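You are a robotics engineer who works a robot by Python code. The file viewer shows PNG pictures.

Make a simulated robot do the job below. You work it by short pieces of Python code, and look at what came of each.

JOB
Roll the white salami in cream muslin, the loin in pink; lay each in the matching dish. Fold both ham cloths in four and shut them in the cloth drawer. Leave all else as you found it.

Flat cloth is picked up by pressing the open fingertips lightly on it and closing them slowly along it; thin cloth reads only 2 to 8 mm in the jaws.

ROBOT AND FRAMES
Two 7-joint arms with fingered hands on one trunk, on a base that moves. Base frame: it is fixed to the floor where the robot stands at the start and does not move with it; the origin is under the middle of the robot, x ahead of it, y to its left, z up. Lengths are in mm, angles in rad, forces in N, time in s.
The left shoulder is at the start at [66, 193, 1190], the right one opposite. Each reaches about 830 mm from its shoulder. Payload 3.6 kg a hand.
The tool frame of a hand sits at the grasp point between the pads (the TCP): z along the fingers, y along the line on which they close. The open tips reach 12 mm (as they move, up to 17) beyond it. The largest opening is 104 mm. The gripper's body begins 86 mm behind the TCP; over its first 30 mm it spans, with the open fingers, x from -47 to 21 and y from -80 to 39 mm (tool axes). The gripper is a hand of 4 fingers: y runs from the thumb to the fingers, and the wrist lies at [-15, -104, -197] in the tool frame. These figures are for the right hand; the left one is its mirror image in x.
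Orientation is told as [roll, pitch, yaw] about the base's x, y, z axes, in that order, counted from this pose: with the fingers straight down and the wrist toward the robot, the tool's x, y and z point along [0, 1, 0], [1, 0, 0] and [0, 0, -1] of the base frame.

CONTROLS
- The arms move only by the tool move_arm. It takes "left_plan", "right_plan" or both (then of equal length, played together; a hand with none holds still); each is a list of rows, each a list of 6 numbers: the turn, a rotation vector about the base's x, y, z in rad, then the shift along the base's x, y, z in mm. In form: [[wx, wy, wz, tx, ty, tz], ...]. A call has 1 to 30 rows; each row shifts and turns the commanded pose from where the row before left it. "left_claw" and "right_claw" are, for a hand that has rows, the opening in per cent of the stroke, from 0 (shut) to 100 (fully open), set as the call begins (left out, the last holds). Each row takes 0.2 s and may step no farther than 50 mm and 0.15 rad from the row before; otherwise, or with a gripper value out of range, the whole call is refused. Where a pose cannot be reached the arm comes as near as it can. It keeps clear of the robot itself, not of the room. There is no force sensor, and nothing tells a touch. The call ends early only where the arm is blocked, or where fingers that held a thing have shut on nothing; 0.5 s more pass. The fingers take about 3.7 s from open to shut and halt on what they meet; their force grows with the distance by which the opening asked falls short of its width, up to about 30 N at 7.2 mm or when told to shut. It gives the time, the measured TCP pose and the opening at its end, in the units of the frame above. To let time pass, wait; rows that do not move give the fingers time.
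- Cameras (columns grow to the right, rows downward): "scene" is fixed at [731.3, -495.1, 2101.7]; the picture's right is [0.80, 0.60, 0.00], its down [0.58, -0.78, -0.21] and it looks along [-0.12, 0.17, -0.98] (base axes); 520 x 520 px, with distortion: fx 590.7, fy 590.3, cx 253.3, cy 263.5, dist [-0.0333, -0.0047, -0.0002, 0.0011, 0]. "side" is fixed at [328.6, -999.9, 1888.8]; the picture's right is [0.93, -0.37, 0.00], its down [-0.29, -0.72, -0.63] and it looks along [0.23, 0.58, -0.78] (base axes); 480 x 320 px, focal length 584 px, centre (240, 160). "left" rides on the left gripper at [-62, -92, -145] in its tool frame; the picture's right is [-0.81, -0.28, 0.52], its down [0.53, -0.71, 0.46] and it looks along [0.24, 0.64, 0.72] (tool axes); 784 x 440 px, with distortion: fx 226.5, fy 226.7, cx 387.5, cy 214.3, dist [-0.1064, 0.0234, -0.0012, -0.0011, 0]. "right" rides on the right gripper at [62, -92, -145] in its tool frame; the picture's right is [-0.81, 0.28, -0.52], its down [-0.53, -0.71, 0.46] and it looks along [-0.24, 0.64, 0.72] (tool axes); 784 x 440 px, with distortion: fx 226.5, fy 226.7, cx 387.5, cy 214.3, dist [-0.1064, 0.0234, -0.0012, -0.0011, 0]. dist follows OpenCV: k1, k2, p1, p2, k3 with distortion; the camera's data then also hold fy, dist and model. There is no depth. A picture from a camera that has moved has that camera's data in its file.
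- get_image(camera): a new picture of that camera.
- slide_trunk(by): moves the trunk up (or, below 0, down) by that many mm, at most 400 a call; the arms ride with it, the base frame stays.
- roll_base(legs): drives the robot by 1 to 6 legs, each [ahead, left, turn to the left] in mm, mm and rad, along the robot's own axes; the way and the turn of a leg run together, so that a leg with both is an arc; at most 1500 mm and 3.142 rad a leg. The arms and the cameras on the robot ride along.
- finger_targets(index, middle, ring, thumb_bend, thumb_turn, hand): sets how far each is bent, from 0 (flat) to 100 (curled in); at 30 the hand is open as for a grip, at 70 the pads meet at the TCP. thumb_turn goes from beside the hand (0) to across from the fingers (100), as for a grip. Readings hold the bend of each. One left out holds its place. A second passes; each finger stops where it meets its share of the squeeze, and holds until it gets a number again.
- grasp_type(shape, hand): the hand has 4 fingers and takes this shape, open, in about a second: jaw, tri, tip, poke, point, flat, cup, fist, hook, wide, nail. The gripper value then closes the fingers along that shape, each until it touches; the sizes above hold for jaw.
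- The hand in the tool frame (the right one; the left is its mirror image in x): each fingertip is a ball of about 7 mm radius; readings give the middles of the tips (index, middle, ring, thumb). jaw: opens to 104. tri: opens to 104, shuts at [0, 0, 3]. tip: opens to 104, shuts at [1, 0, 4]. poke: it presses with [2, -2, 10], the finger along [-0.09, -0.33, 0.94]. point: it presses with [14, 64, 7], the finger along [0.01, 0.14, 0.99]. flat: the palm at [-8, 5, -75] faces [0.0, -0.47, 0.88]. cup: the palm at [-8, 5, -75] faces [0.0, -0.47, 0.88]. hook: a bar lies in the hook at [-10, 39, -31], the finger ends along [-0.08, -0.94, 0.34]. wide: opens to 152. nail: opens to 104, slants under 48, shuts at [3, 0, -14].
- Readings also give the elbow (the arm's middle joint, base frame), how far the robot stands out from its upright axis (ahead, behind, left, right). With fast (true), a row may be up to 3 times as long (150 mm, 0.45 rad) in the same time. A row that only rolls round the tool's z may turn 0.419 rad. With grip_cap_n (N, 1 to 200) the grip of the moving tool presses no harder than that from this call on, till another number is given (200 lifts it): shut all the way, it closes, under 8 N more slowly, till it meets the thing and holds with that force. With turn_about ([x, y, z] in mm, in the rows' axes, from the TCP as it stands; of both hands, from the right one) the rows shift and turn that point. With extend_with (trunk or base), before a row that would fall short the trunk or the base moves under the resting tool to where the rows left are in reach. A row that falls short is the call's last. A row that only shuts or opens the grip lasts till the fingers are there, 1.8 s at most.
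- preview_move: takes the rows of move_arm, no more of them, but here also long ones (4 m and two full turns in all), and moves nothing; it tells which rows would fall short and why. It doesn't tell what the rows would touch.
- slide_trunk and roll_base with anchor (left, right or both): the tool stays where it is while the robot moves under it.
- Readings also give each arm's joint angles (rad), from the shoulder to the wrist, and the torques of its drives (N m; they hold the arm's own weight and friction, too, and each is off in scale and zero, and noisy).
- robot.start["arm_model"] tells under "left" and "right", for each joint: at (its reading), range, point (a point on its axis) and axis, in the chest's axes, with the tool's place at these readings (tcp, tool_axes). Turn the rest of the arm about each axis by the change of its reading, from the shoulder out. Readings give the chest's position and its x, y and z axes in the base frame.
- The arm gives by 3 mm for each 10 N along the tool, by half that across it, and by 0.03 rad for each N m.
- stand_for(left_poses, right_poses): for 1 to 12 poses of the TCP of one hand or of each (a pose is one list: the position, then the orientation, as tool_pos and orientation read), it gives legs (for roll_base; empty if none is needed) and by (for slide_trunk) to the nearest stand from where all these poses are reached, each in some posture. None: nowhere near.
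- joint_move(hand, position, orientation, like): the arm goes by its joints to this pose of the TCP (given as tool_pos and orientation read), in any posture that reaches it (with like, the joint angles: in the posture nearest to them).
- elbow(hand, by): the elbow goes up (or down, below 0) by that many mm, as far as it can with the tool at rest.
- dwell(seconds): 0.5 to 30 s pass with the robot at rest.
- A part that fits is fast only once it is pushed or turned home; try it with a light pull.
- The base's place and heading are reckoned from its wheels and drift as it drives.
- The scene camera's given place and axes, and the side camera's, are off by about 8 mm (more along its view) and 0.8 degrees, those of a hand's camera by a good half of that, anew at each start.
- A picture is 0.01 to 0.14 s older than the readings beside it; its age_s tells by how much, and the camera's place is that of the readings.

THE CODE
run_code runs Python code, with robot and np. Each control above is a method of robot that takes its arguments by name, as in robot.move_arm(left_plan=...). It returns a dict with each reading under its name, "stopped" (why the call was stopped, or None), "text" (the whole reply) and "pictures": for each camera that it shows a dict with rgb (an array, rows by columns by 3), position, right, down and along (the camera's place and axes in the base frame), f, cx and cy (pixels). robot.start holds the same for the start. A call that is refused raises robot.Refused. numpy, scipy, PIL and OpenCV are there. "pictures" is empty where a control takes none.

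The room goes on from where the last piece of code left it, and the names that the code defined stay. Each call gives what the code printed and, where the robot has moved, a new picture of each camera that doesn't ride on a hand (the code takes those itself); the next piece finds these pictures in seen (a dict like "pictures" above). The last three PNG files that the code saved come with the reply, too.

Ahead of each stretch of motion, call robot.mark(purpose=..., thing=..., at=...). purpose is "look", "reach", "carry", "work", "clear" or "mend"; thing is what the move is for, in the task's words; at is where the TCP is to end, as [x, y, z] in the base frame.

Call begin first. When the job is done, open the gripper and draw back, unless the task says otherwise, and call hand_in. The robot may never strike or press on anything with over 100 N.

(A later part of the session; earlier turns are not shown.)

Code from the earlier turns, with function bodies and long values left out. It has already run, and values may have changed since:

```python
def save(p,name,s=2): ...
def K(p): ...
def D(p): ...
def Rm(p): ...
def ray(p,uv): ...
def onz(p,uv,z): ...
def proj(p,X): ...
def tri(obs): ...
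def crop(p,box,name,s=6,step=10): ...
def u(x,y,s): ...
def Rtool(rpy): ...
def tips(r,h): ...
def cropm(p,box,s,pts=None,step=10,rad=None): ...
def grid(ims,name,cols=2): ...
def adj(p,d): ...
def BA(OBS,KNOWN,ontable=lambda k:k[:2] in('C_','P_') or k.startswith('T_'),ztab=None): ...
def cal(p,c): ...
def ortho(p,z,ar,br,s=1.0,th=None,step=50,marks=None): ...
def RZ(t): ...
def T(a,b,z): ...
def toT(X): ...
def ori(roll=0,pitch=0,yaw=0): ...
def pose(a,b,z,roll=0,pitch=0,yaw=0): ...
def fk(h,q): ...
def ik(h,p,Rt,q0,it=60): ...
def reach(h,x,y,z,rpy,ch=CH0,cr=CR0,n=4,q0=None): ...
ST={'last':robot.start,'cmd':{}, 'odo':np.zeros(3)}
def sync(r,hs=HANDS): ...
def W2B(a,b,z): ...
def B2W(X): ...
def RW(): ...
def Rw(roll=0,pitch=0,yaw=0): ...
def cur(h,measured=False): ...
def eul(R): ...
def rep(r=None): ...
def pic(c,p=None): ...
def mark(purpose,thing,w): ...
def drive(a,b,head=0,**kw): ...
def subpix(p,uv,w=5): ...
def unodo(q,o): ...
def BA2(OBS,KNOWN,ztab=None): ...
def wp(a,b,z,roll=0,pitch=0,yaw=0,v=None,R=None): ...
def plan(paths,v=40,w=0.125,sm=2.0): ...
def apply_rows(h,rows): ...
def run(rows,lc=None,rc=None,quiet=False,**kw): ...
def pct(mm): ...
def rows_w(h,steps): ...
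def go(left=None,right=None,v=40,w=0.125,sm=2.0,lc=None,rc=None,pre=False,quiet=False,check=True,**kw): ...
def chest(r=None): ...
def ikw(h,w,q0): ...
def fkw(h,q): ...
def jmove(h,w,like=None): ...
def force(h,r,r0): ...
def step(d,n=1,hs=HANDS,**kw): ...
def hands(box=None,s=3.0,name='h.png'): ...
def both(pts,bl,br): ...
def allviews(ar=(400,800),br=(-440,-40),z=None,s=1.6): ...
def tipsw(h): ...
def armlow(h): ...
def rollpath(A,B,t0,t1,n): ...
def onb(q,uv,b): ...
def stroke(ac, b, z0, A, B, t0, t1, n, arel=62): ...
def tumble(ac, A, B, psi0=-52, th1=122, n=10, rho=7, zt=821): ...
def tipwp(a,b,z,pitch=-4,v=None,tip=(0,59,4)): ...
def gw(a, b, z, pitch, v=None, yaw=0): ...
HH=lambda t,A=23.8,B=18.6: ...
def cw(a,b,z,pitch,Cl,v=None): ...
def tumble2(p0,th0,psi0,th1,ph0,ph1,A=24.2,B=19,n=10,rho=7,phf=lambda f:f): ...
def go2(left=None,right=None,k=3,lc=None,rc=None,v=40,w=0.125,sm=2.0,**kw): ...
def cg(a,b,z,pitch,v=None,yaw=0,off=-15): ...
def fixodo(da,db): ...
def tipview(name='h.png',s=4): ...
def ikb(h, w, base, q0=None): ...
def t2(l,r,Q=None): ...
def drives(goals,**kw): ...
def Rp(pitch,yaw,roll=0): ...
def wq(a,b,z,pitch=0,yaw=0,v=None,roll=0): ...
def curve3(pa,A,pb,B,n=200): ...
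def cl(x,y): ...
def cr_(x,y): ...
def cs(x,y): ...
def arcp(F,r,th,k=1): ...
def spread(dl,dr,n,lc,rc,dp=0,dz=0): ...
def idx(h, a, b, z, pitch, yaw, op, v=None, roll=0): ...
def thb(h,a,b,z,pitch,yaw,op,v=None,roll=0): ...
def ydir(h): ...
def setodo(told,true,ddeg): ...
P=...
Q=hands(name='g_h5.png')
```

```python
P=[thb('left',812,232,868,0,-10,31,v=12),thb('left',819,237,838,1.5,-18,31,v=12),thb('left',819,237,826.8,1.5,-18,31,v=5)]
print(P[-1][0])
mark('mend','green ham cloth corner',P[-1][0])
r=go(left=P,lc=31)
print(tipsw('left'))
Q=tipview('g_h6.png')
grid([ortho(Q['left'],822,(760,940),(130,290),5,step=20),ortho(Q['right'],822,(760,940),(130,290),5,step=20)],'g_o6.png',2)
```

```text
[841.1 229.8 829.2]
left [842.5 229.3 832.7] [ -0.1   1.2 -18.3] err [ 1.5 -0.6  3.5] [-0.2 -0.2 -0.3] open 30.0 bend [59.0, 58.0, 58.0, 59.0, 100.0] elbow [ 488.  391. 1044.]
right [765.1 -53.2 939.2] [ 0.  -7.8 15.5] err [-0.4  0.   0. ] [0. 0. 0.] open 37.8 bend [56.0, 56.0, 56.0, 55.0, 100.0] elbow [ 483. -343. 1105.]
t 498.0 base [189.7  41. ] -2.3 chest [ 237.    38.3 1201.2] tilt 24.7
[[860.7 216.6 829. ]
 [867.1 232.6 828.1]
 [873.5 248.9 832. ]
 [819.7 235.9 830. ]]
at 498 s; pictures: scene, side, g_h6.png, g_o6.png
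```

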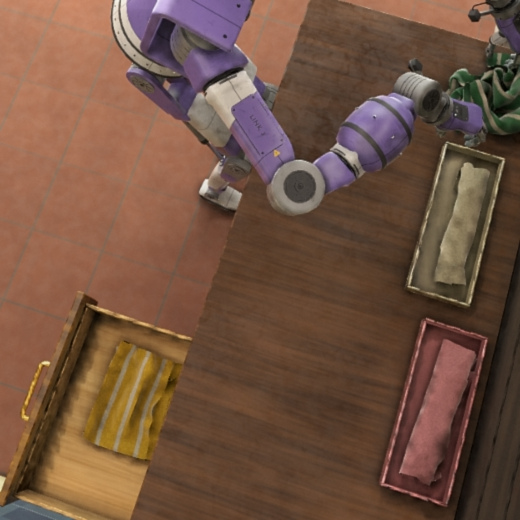

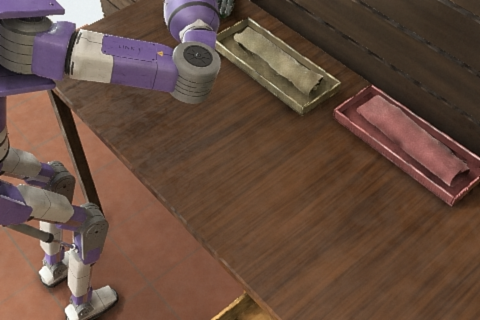

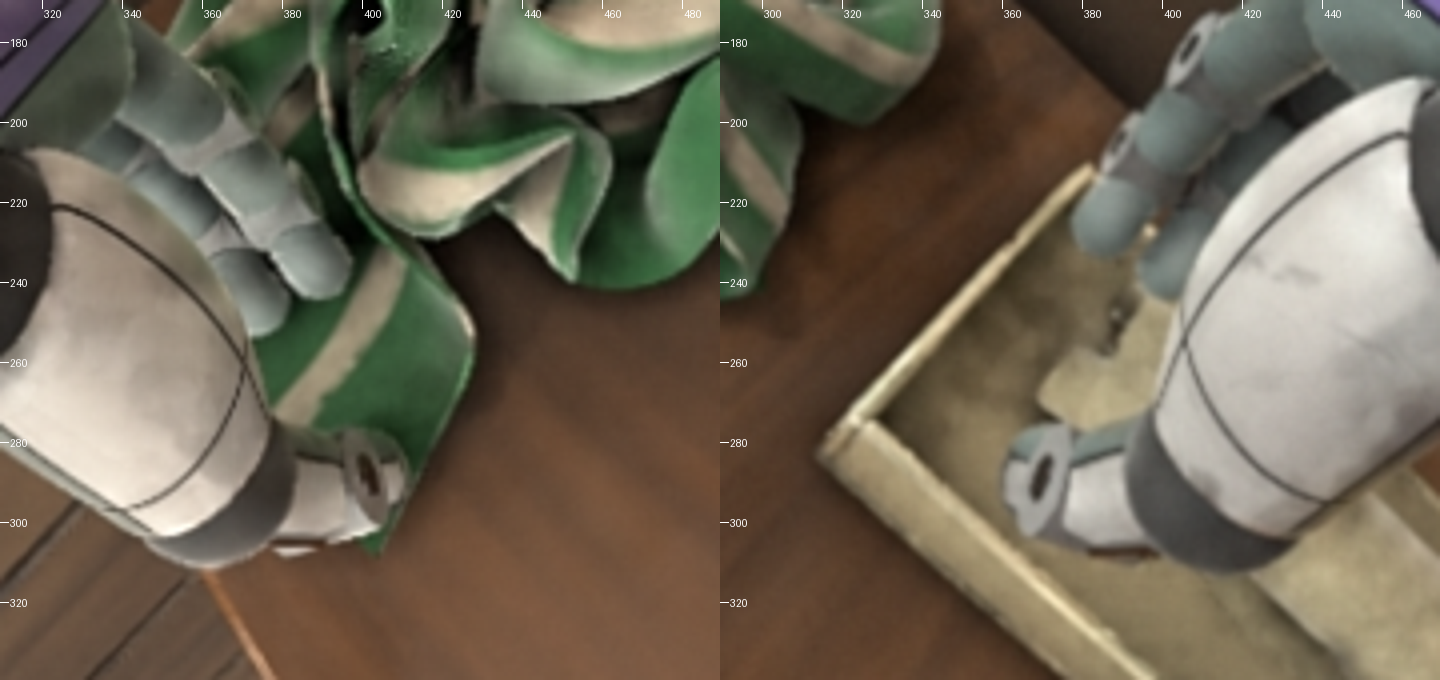

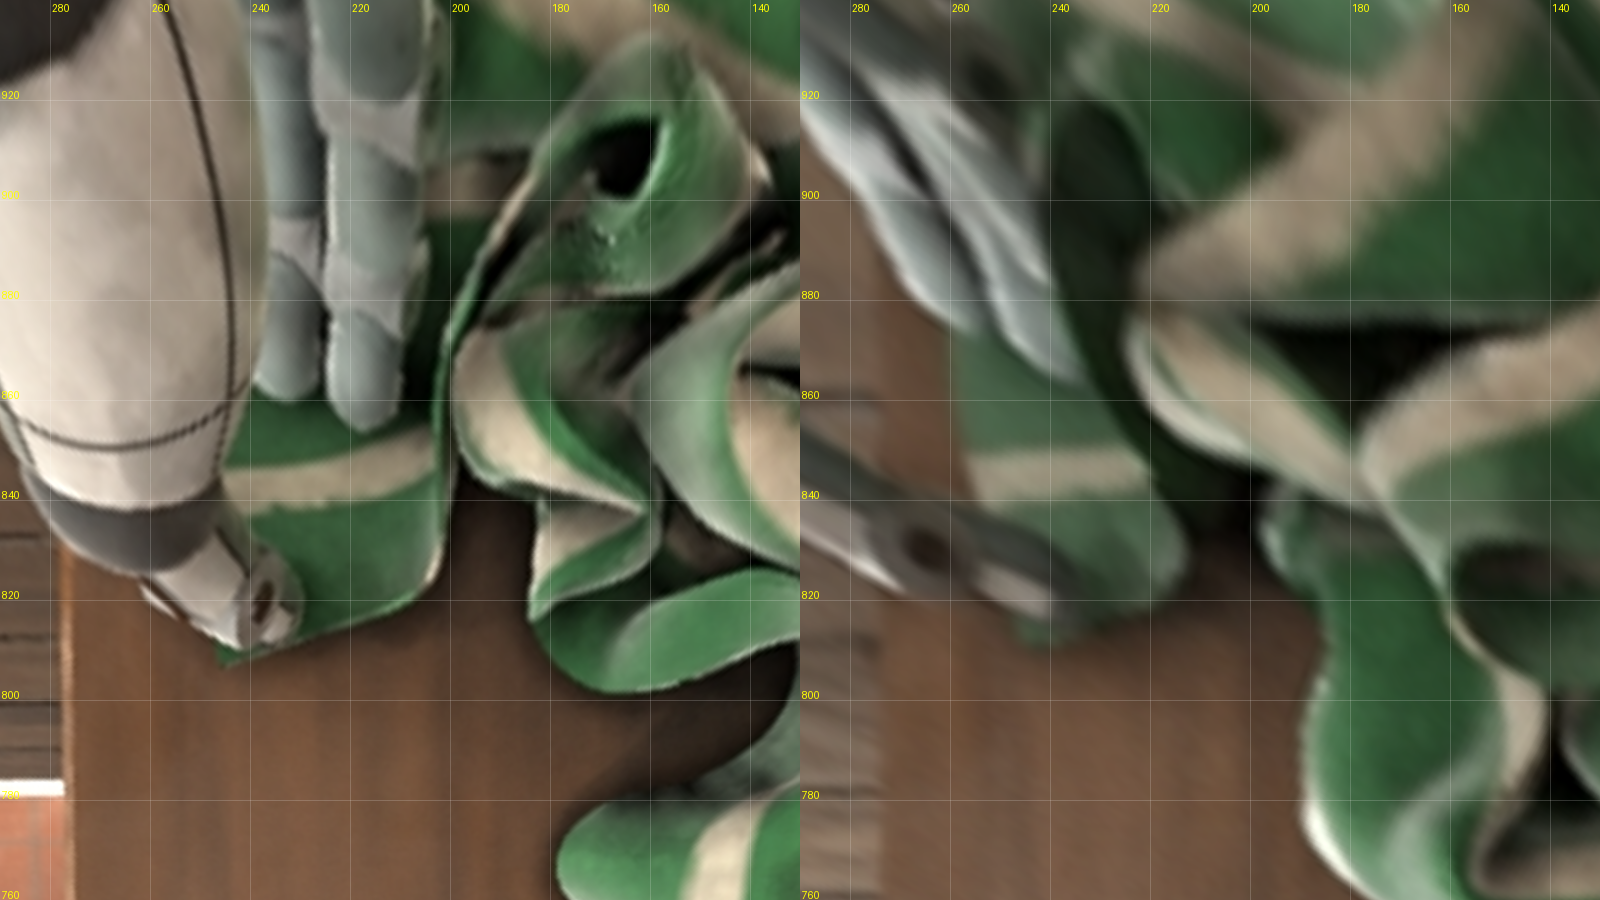

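```python
r=run({'left':[[0.]*6]*9},lc=0)
print(tipsw('left'))
Q=tipview('g_h7.png')
grid([cropm(Q['left'],(350,190,450,310),7),cropm(Q['right'],(170,60,280,180),7)],'g_c7.png',2)
```

```text
left [842.3 228.5 832.9] [  0.    1.4 -18.3] err [ 1.3 -1.4  3.7] [-0.  -0.1 -0.3] open 0.0 bend [69.0, 71.0, 72.0, 70.0, 100.0] elbow [ 488.  391. 1044.]
right [765.1 -53.3 939.4] [ 0.  -7.9 15.5] err [-0.4 -0.   0.2] [ 0.  -0.1 -0. ] open 37.8 bend [56.0, 56.0, 56.0, 55.0, 100.0] elbow [ 483. -343. 1105.]
t 501.9 base [189.8  40.9] -2.3 chest [ 237.    38.2 1201.2] tilt 24.7
[[843.9 220.3 827.1]
 [848.6 237.7 828.8]
 [850.4 255.9 832.1]
 [835.1 228.7 828.4]]
at 502 s; pictures: scene, side, g_h7.png, g_c7.png
```

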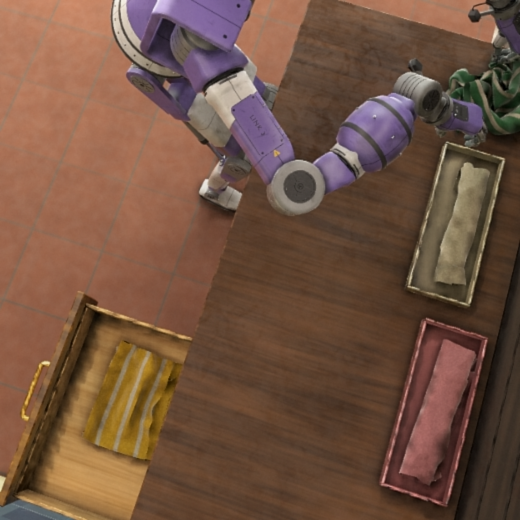

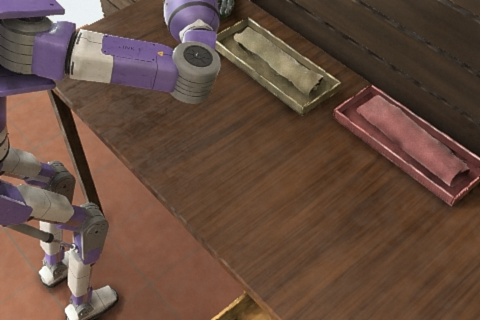

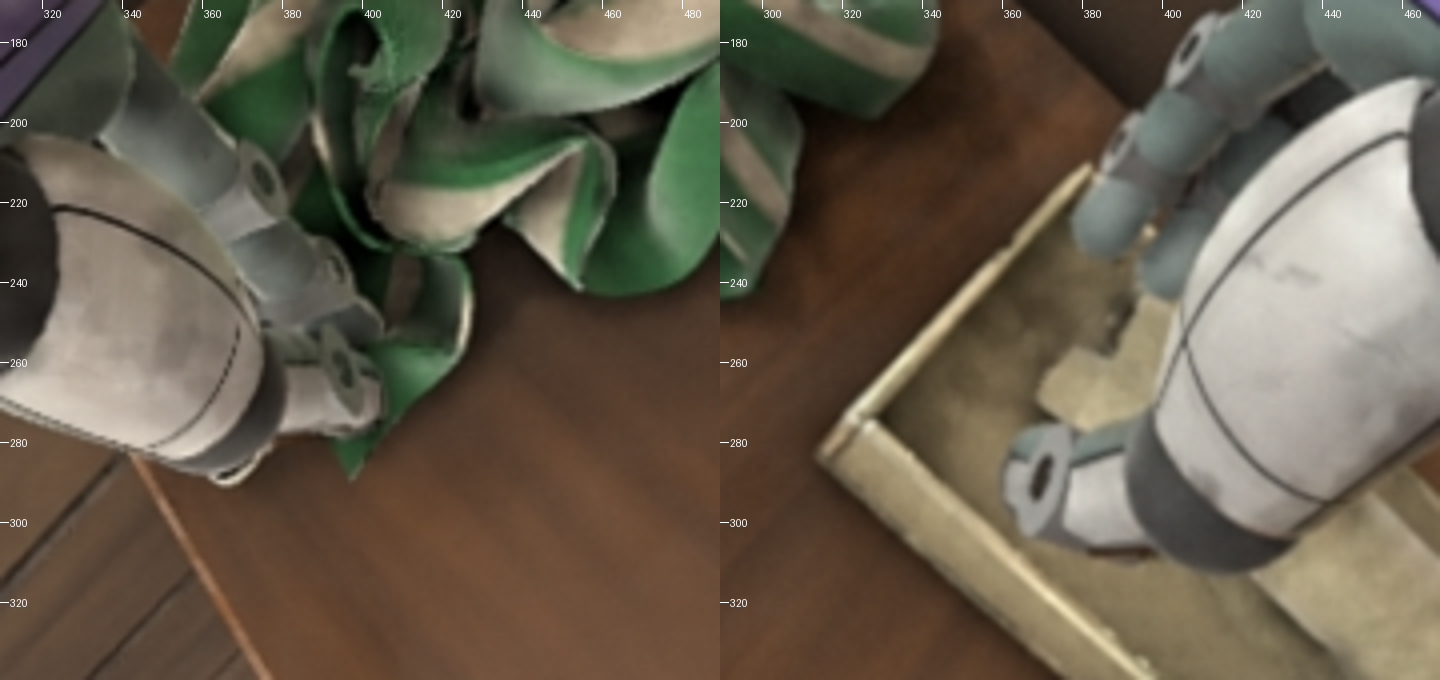

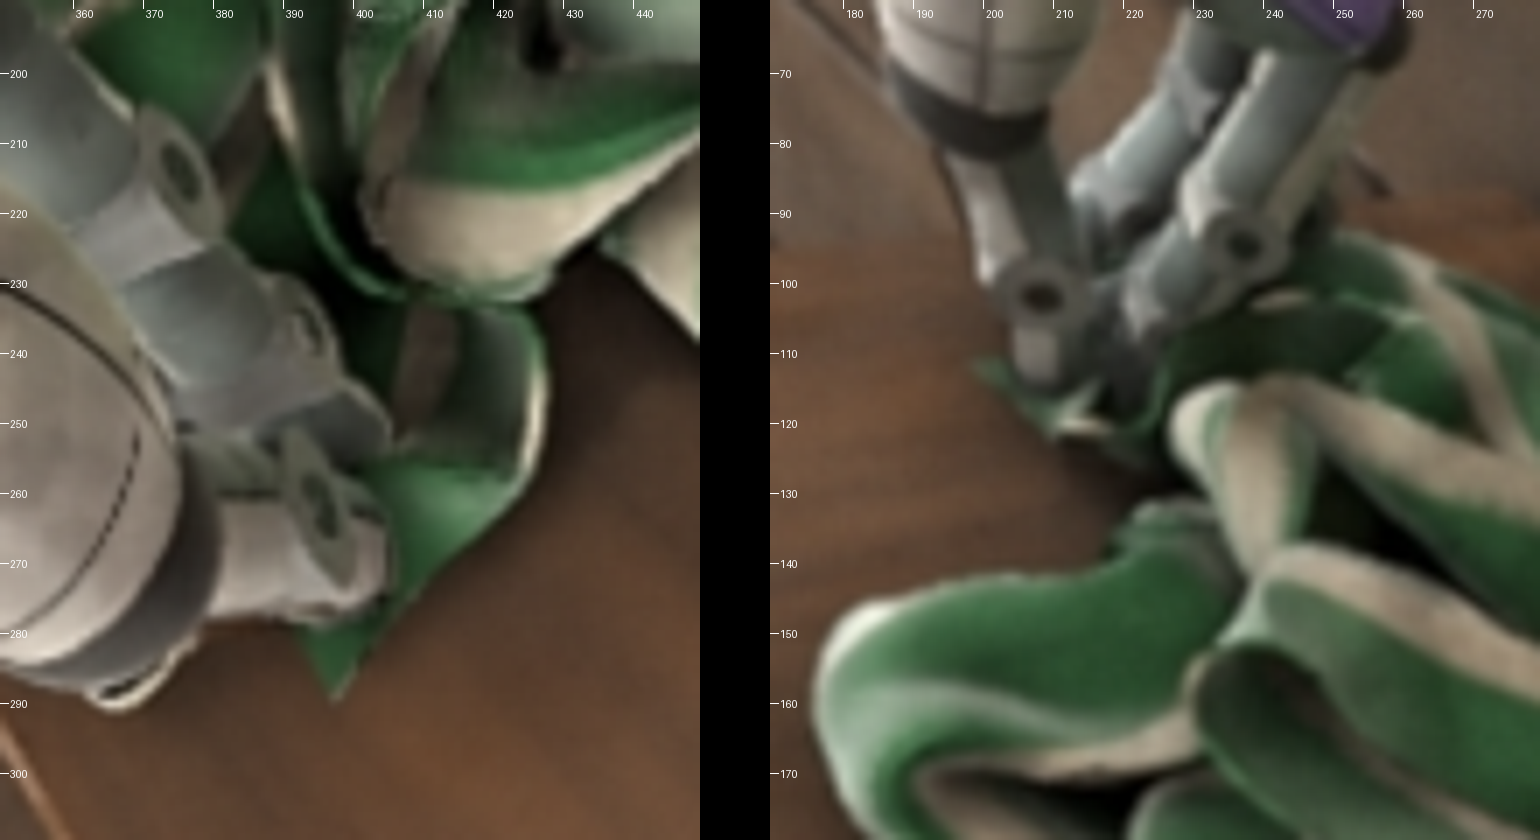

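```python
mark('carry','green ham cloth corner',(820,225,870))
r=go(left=[wp(840,230,842,0,1,-18,v=5),wp(822,226,868,0,-2,-18,v=12)])
print(tipsw('left'))
Q=tipview('g_h8.png')
grid([cropm(Q['left'],(350,190,450,310),7),cropm(Q['right'],(160,50,270,170),7)],'g_c8.png',2)
```

```text
left [822.4 225.5 868.7] [  0.2  -2.  -17.9] err [ 0.4 -0.5  0.7] [ 0.2 -0.1  0.1] open 0.0 bend [69.0, 71.0, 72.0, 70.0, 100.0] elbow [ 470.  417. 1049.]
right [765.5 -53.2 939.2] [ 0.  -7.8 15.5] err [0. 0. 0.] [0. 0. 0.] open 37.8 bend [56.0, 56.0, 56.0, 55.0, 100.0] elbow [ 483. -343. 1105.]
t 503.9 base [189.8  40.9] -2.3 chest [ 237.5   38.3 1201.2] tilt 24.7
[[824.3 217.3 863.1]
 [828.6 235.2 864.2]
 [830.3 253.  868. ]
 [815.4 225.7 863.8]]
at 505 s; pictures: scene, side, g_h8.png, g_c8.png
```

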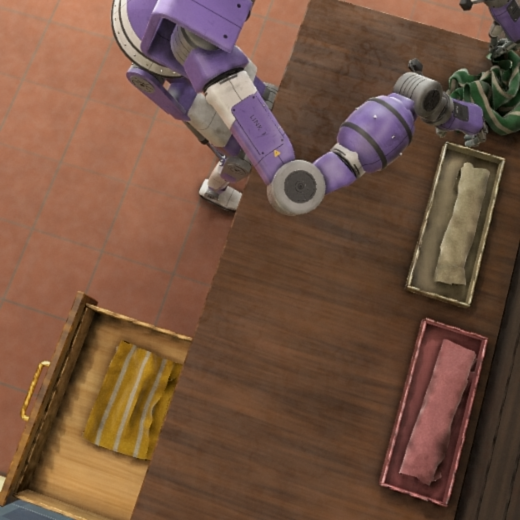

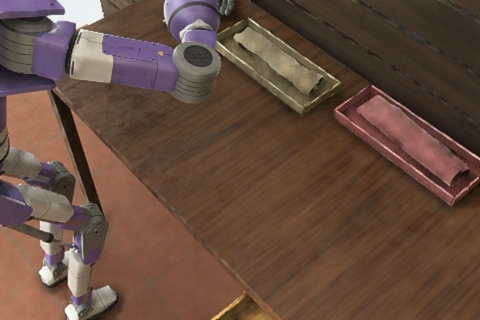

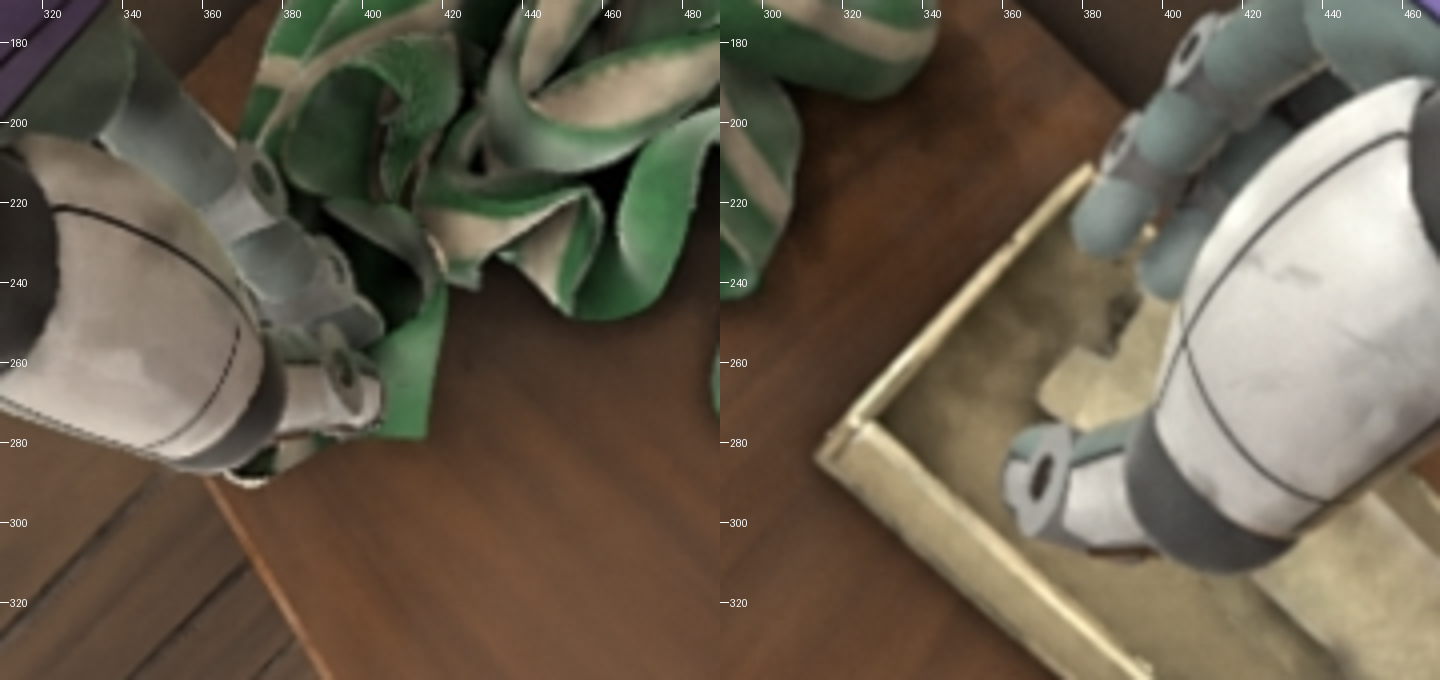

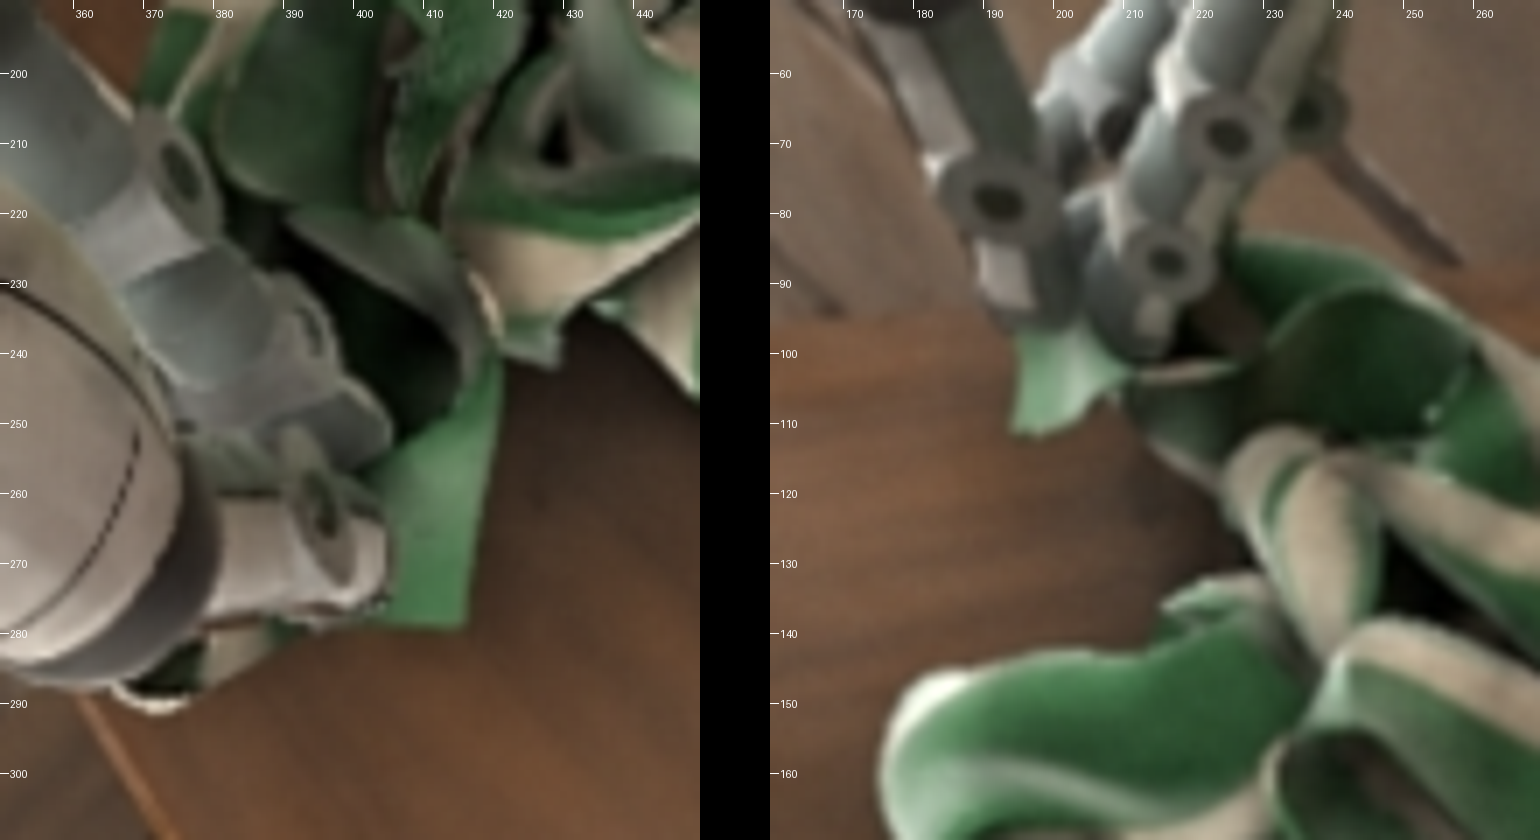

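```python
for (a,b,z,p,y) in [(660,150,1350,-30,-18),(660,150,1350,-45,-18),(660,100,1400,-45,-25),(660,100,1400,-60,-25),(660,100,1450,-60,-25),(680,100,1450,-45,-25),(680,100,1450,-75,-25),(640,60,1420,-60,-35)]:
    q,ep,er=ikw('left',wp(a,b,z,0,p,y),ST['last']['left_joint angles'])
    print((a,b,z,p,y),np.round(q,2),round(ep,1),round(er,3),fkw('left',q)[2][3].round())
for (a,b,z,r_,p,y) in [(600,-150,1000,30,-40,40),(600,-120,1000,60,-40,30),(620,-100,980,80,-10,0),(620,-100,980,80,0,-30),(620,-100,980,90,0,-45),(620,-100,1000,0,-60,50)]:
    q,ep,er=ikw('right',wp(a,b,z,r_,p,y),ST['last']['right_joint angles'])
    R_=Rw(r_,p,y)
    print((a,b,z,r_,p,y),np.round(q,2),round(ep,1),round(er,3),fkw('right',q)[2][3].round(),'z',R_[:,2].round(2),'camdir',(R_@[-.24,.64,.72]).round(2),'cam',(np.array([a,b,z])+R_@[62,-92,-145]).round())
```

```text
(660, 150, 1350, -30, -18) [ 2.1  0.7 -0.6  2.1  1.1 -1.8  0.8] 0.0 0.0 [ 515.  408. 1248.]
(660, 150, 1350, -45, -18) [ 2.   0.8 -0.5  2.3  0.9 -1.6  0.9] 0.0 0.0 [ 500.  434. 1214.]
(660, 100, 1400, -45, -25) [ 2.1  0.6 -0.6  2.1  1.  -1.6  0.8] 0.0 0.0 [ 526.  390. 1250.]
(660, 100, 1400, -60, -25) [ 2.   0.7 -0.6  2.3  0.8 -1.4  0.9] 0.0 0.0 [ 518.  412. 1210.]
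(660, 100, 1450, -60, -25) [ 2.1  0.7 -0.6  2.2  0.8 -1.5  0.8] 0.0 0.0 [ 524.  396. 1246.]
(680, 100, 1450, -45, -25) [ 2.3  0.6 -0.6  1.9  1.  -1.6  0.7] 0.0 0.0 [ 529.  370. 1282.]
(680, 100, 1450, -75, -25) [ 1.9  0.7 -0.6  2.3  0.5 -1.2  0.9] 0.0 0.0 [ 521.  408. 1196.]
(640, 60, 1420, -60, -35) [ 2.   0.7 -0.6  2.2  0.9 -1.3  0.9] 0.0 0.0 [ 527.  396. 1224.]
(600, -150, 1000, 30, -40, 40) [ 0.5  1.3 -0.3  2.   2.8 -0.6 -1.2] 0.0 0.0 [ 265. -457. 1111.] z [ 0.1  0.7 -0.7] camdir [ 0.6  0.7 -0.2] cam [ 481. -274. 1061.]
(600, -120, 1000, 60, -40, 30) [ 0.7  1.1 -0.5  1.8  2.8 -0.9 -1. ] 0.0 0.0 [ 297. -423. 1037.] z [-0.1  0.9 -0.4] camdir [ 0.5  0.9 -0. ] cam [ 516. -278. 1038.]
(620, -100, 980, 80, -10, 0) [ 1.4  1.3 -1.6  2.   0.8  0.5  1.6] 0.0 0.0 [ 321. -453. 1130.] z [ 0.   1.  -0.2] camdir [ 0.7  0.7 -0.2] cam [ 514. -232. 1049.]
(620, -100, 980, 80, 0, -30) [ 0.2  1.1 -0.4  2.4 -0.6 -0.5  2.8] 0.0 0.0 [ 228. -422. 1030.] z [ 0.5  0.8 -0.2] camdir [ 0.9  0.3 -0.4] cam [ 474. -168. 1066.]
(620, -100, 980, 90, 0, -45) [ 0.1  0.8 -0.5  2.4 -1.  -0.7  3. ] 0.1 0.001 [ 192. -360.  962.] z [ 0.7  0.7 -0. ] camdir [ 1.   0.1 -0.2] cam [ 452. -137. 1042.]
(620, -100, 1000, 0, -60, 50) [ 0.3  1.  -0.2  2.2 -0.3  0.3  1.3] 0.2 0.0 [ 233. -417. 1021.] z [ 0.6  0.7 -0.5] camdir [0.8 0.6 0.2] cam [ 462. -192.  993.]
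at 505 s; pictures: none, as the robot has not moved
```

```python
L_=[wp(815,195,960,0,-8,-18,v=30),wp(790,130,1180,0,-30,-20),wp(750,70,1440,0,-55,-22)]
R_=[wp(720,-100,965,0,-15,20),wp(670,-170,1000,10,-35,32),wp(640,-200,1010,20,-50,40)]
mark('carry','green ham cloth',L_[-1][0])
r=go(left=L_,right=R_,v=40)
print(r['left_joint angles'],r['right_joint angles'])
Ql,Qr=pic('left'),pic('right')
grid([cropm(Ql,(0,0,784,440),1.6,step=50),cropm(Qr,(0,0,784,440),1.6,step=50)],'g_c9.png',1)
```

```text
left [ 750.7   70.  1440.4] [ -0.2 -55.1 -21.7] err [ 0.7 -0.   0.4] [-0.1 -0.1  0.2] open 0.0 bend [69.0, 71.0, 72.0, 70.0, 100.0] elbow [ 550.  348. 1242.]
right [ 639.8 -200.1 1010. ] [ 19.9 -50.   39.8] err [-0.2 -0.1  0. ] [-0.  -0.1 -0.3] open 37.8 bend [56.0, 56.0, 56.0, 55.0, 100.0] elbow [ 253. -383.  978.]
t 510.1 base [189.7  41. ] -2.3 chest [ 237.5   38.3 1201.4] tilt 24.7
[2.119, 0.482, -0.661, 1.874, 0.668, -1.381, 0.712] [0.387, 0.796, 0.222, 1.883, 2.168, -0.974, -0.962]
at 511 s; pictures: scene, side, g_c9.png
```

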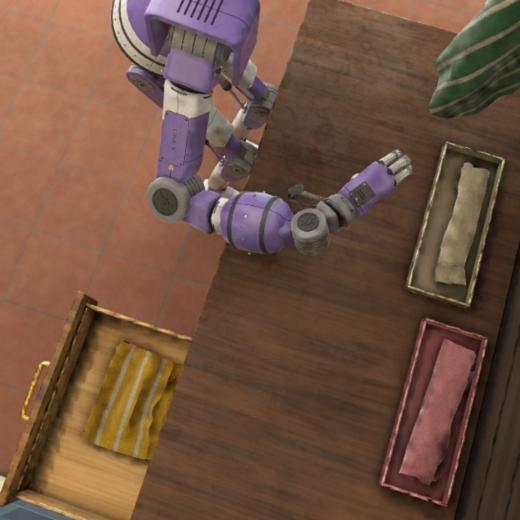

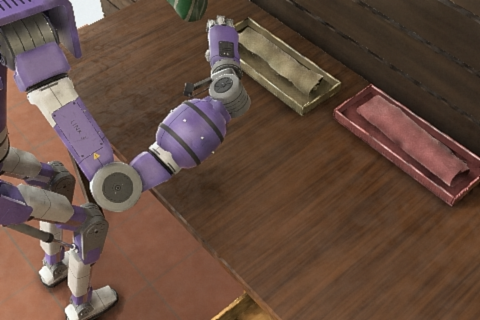

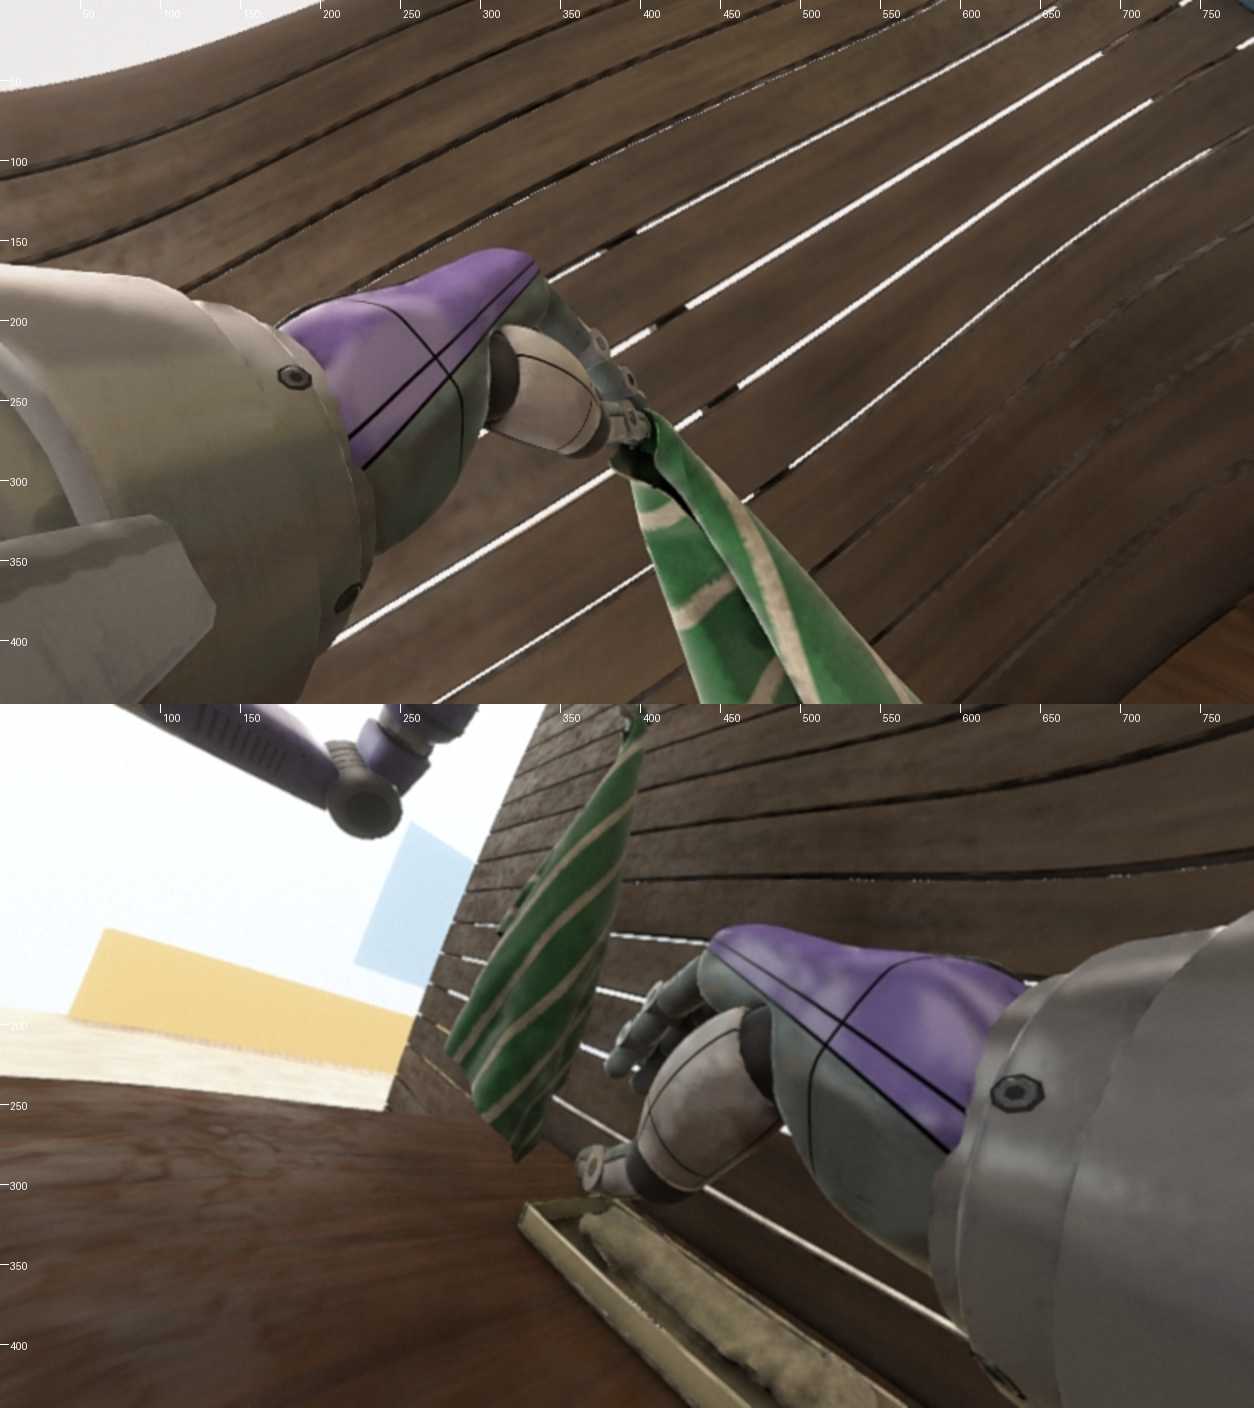

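```python
mark('carry','green ham cloth',(500,-200,1440))
r=drive(-70,-250,0)
ps=pic('scene');pd=pic('side');Qr=pic('right');Ql=pic('left')
save(ps,'g_s10.png',2);save(pd,'g_d10.png',3)
cropm(Qr,(200,0,460,320),3.5,step=20).save('g_c10.png')
```

```text
left [ 483.9 -202.9 1440.7] [ -0.2 -55.1 -19.7] err [0. 0. 0.] [0. 0. 0.] open 0.0 bend [69.0, 71.0, 72.0, 70.0, 100.0] elbow [ 274.   68. 1242.]
right [ 383.6 -476.4 1010. ] [ 19.9 -50.1  42.2] err [0. 0. 0.] [0. 0. 0.] open 37.8 bend [56.0, 56.0, 56.0, 55.0, 100.0] elbow [   5. -673.  978.]
t 514.8 base [ -71.5 -252. ] -0.3 chest [ -27.2 -252.7 1201.5] tilt 24.3
at 516 s; pictures: scene, side, g_s10.png, g_d10.png, g_c10.png
```

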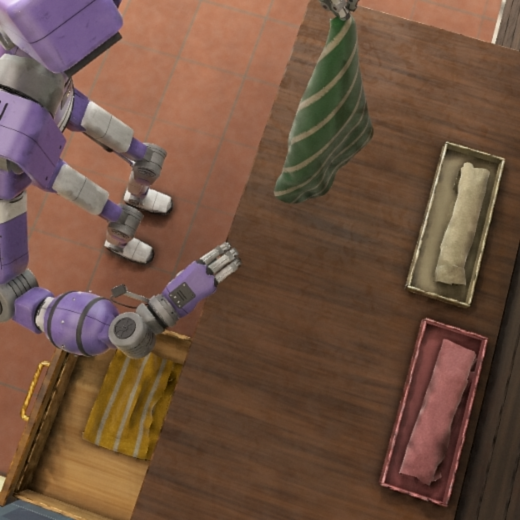

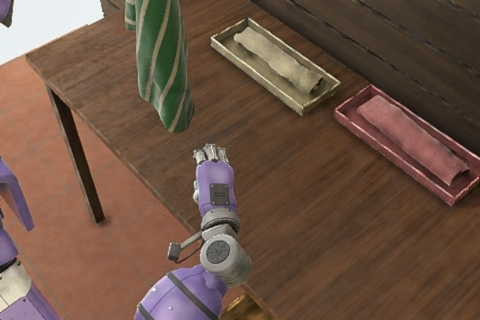

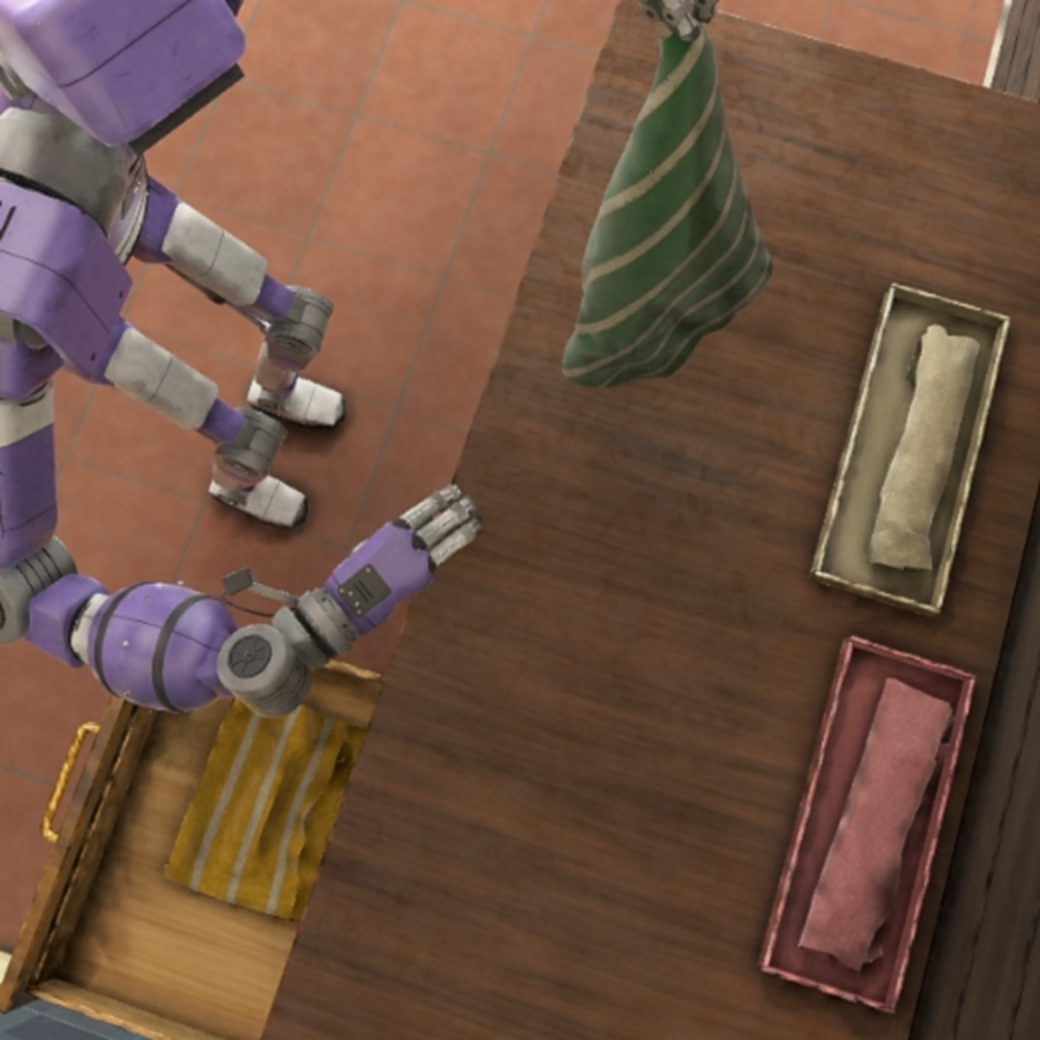

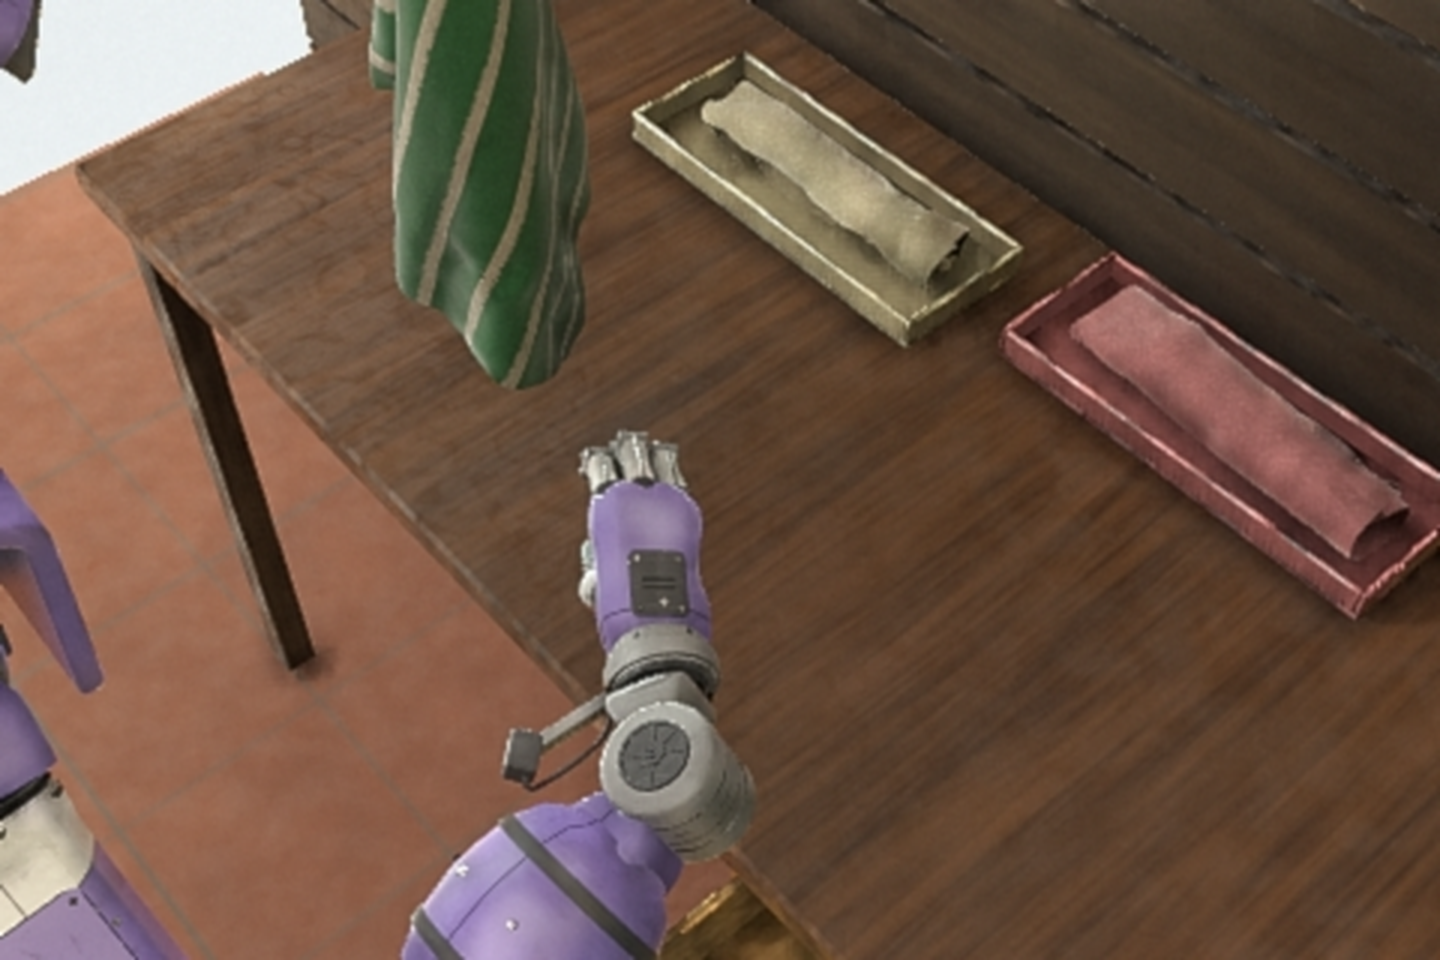

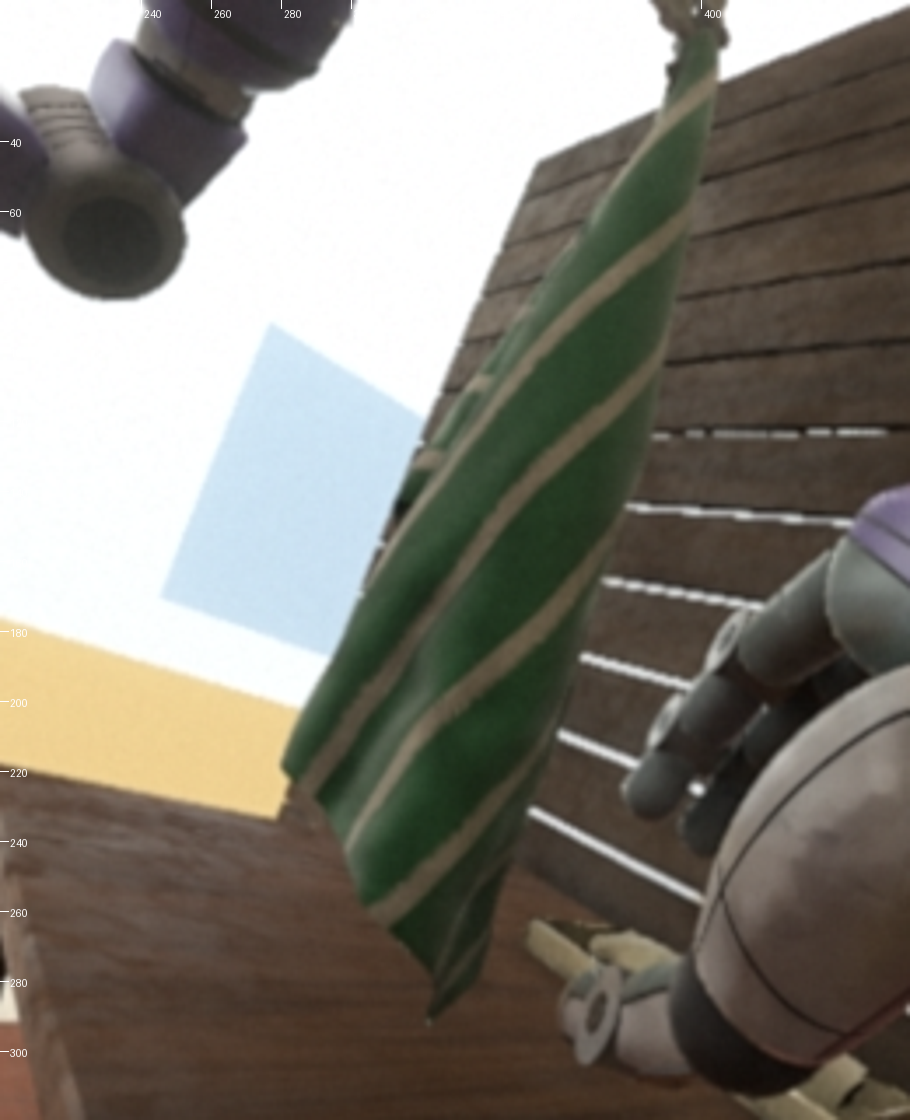

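```python
for nm,ud,ur in [('s2',(142,101),(286.7,225)),('s3',(156,115),(299.6,244)),('s4',(170,129),(308.3,262)),('sil',(133,95),(280,218))]:
    X,res=tri([(pd,ud),(Qr,ur)]);print(nm,toT(X).round(),res,'scene',proj(ps,X).round())
X,res=tri([(pd,(125,28)),(Qr,(313,146))]);print('G4?',toT(X).round(),res)
X,res=tri([(ps,(342,15)),(Qr,(400,8))]);print('top',toT(X).round(),res)
grid([cropm(pd,(110,0,210,140),7),cropm(ps,(265,0,405,215),4.5),cropm(Ql,(330,230,620,440),3,step=20)],'g_c11.png',3)
```

```text
s2 [ 428. -210.  961.] [2.1, 2.1] scene [[284. 148.]]
s3 [ 437. -252.  944.] [0.7, 0.7] scene [[282. 170.]]
s4 [ 440. -294.  931.] [1.6, 1.6] scene [[277. 191.]]
sil [ 422. -186.  966.] [1.4, 1.4] scene [[285. 136.]]
G4? [ 451. -148. 1114.] [2.8, 2.8]
top [ 481. -209. 1434.] [4.4, 4.4]
at 516 s; pictures: none, as the robot has not moved
```

```python
grid([cropm(pd,(110,0,210,140),6),cropm(ps,(265,0,405,215),4),cropm(Ql,(330,230,620,440),2.4,step=20)],'g_c12.png',3)
for (a,b,z,p,y) in [(484,-200,1440,-55,10),(484,-200,1440,-55,30),(484,-200,1440,-40,40),(484,-140,1440,-45,40),(500,-100,1440,-45,50),(500,-100,1440,-35,60)]:
    q,ep,er=ikw('left',wp(a,b,z,0,p,y),ST['last']['left_joint angles'])
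    print((a,b,z,p,y),np.round(q,2),round(ep,1),round(er,3),fkw('left',q)[2][3].round())
```

```text
(484, -200, 1440, -55, 10) [ 2.3  0.3 -0.9  1.8  0.3 -1.8  0.9] 0.0 0.0 [ 280.    8. 1295.]
(484, -200, 1440, -55, 30) [ 2.7  0.2 -1.5  1.6  0.5 -2.   1.3] 0.0 0.0 [ 233.  -24. 1389.]
(484, -200, 1440, -40, 40) [ 2.9  0.1 -1.7  1.2  1.  -1.9  1.4] 0.0 0.0 [ 199.  -75. 1427.]
(484, -140, 1440, -45, 40) [ 2.9  0.2 -1.7  1.4  0.9 -1.9  1.4] 0.0 0.0 [ 200.  -12. 1421.]
(500, -100, 1440, -45, 50) [ 2.9  0.2 -1.8  1.3  0.9 -1.9  1.4] 0.0 0.0 [ 197.  -22. 1426.]
(500, -100, 1440, -35, 60) [ 2.9  0.  -1.9  0.9  1.1 -2.   1.3] 0.0 0.0 [ 198.  -78. 1428.]
at 516 s; pictures: none, as the robot has not moved
```

View /tmp/g_c12.png

```text
The path /tmp/g_c12.png does not exist. Please provide a valid path.
```

```python
grid([cropm(pd,(110,0,210,140),6),cropm(ps,(265,0,405,215),4)],'g_c13.png',2)
cropm(Ql,(330,230,620,440),3,step=20).save('g_c14.png')
```

```text
at 516 s; pictures: g_c13.png, g_c14.png
```

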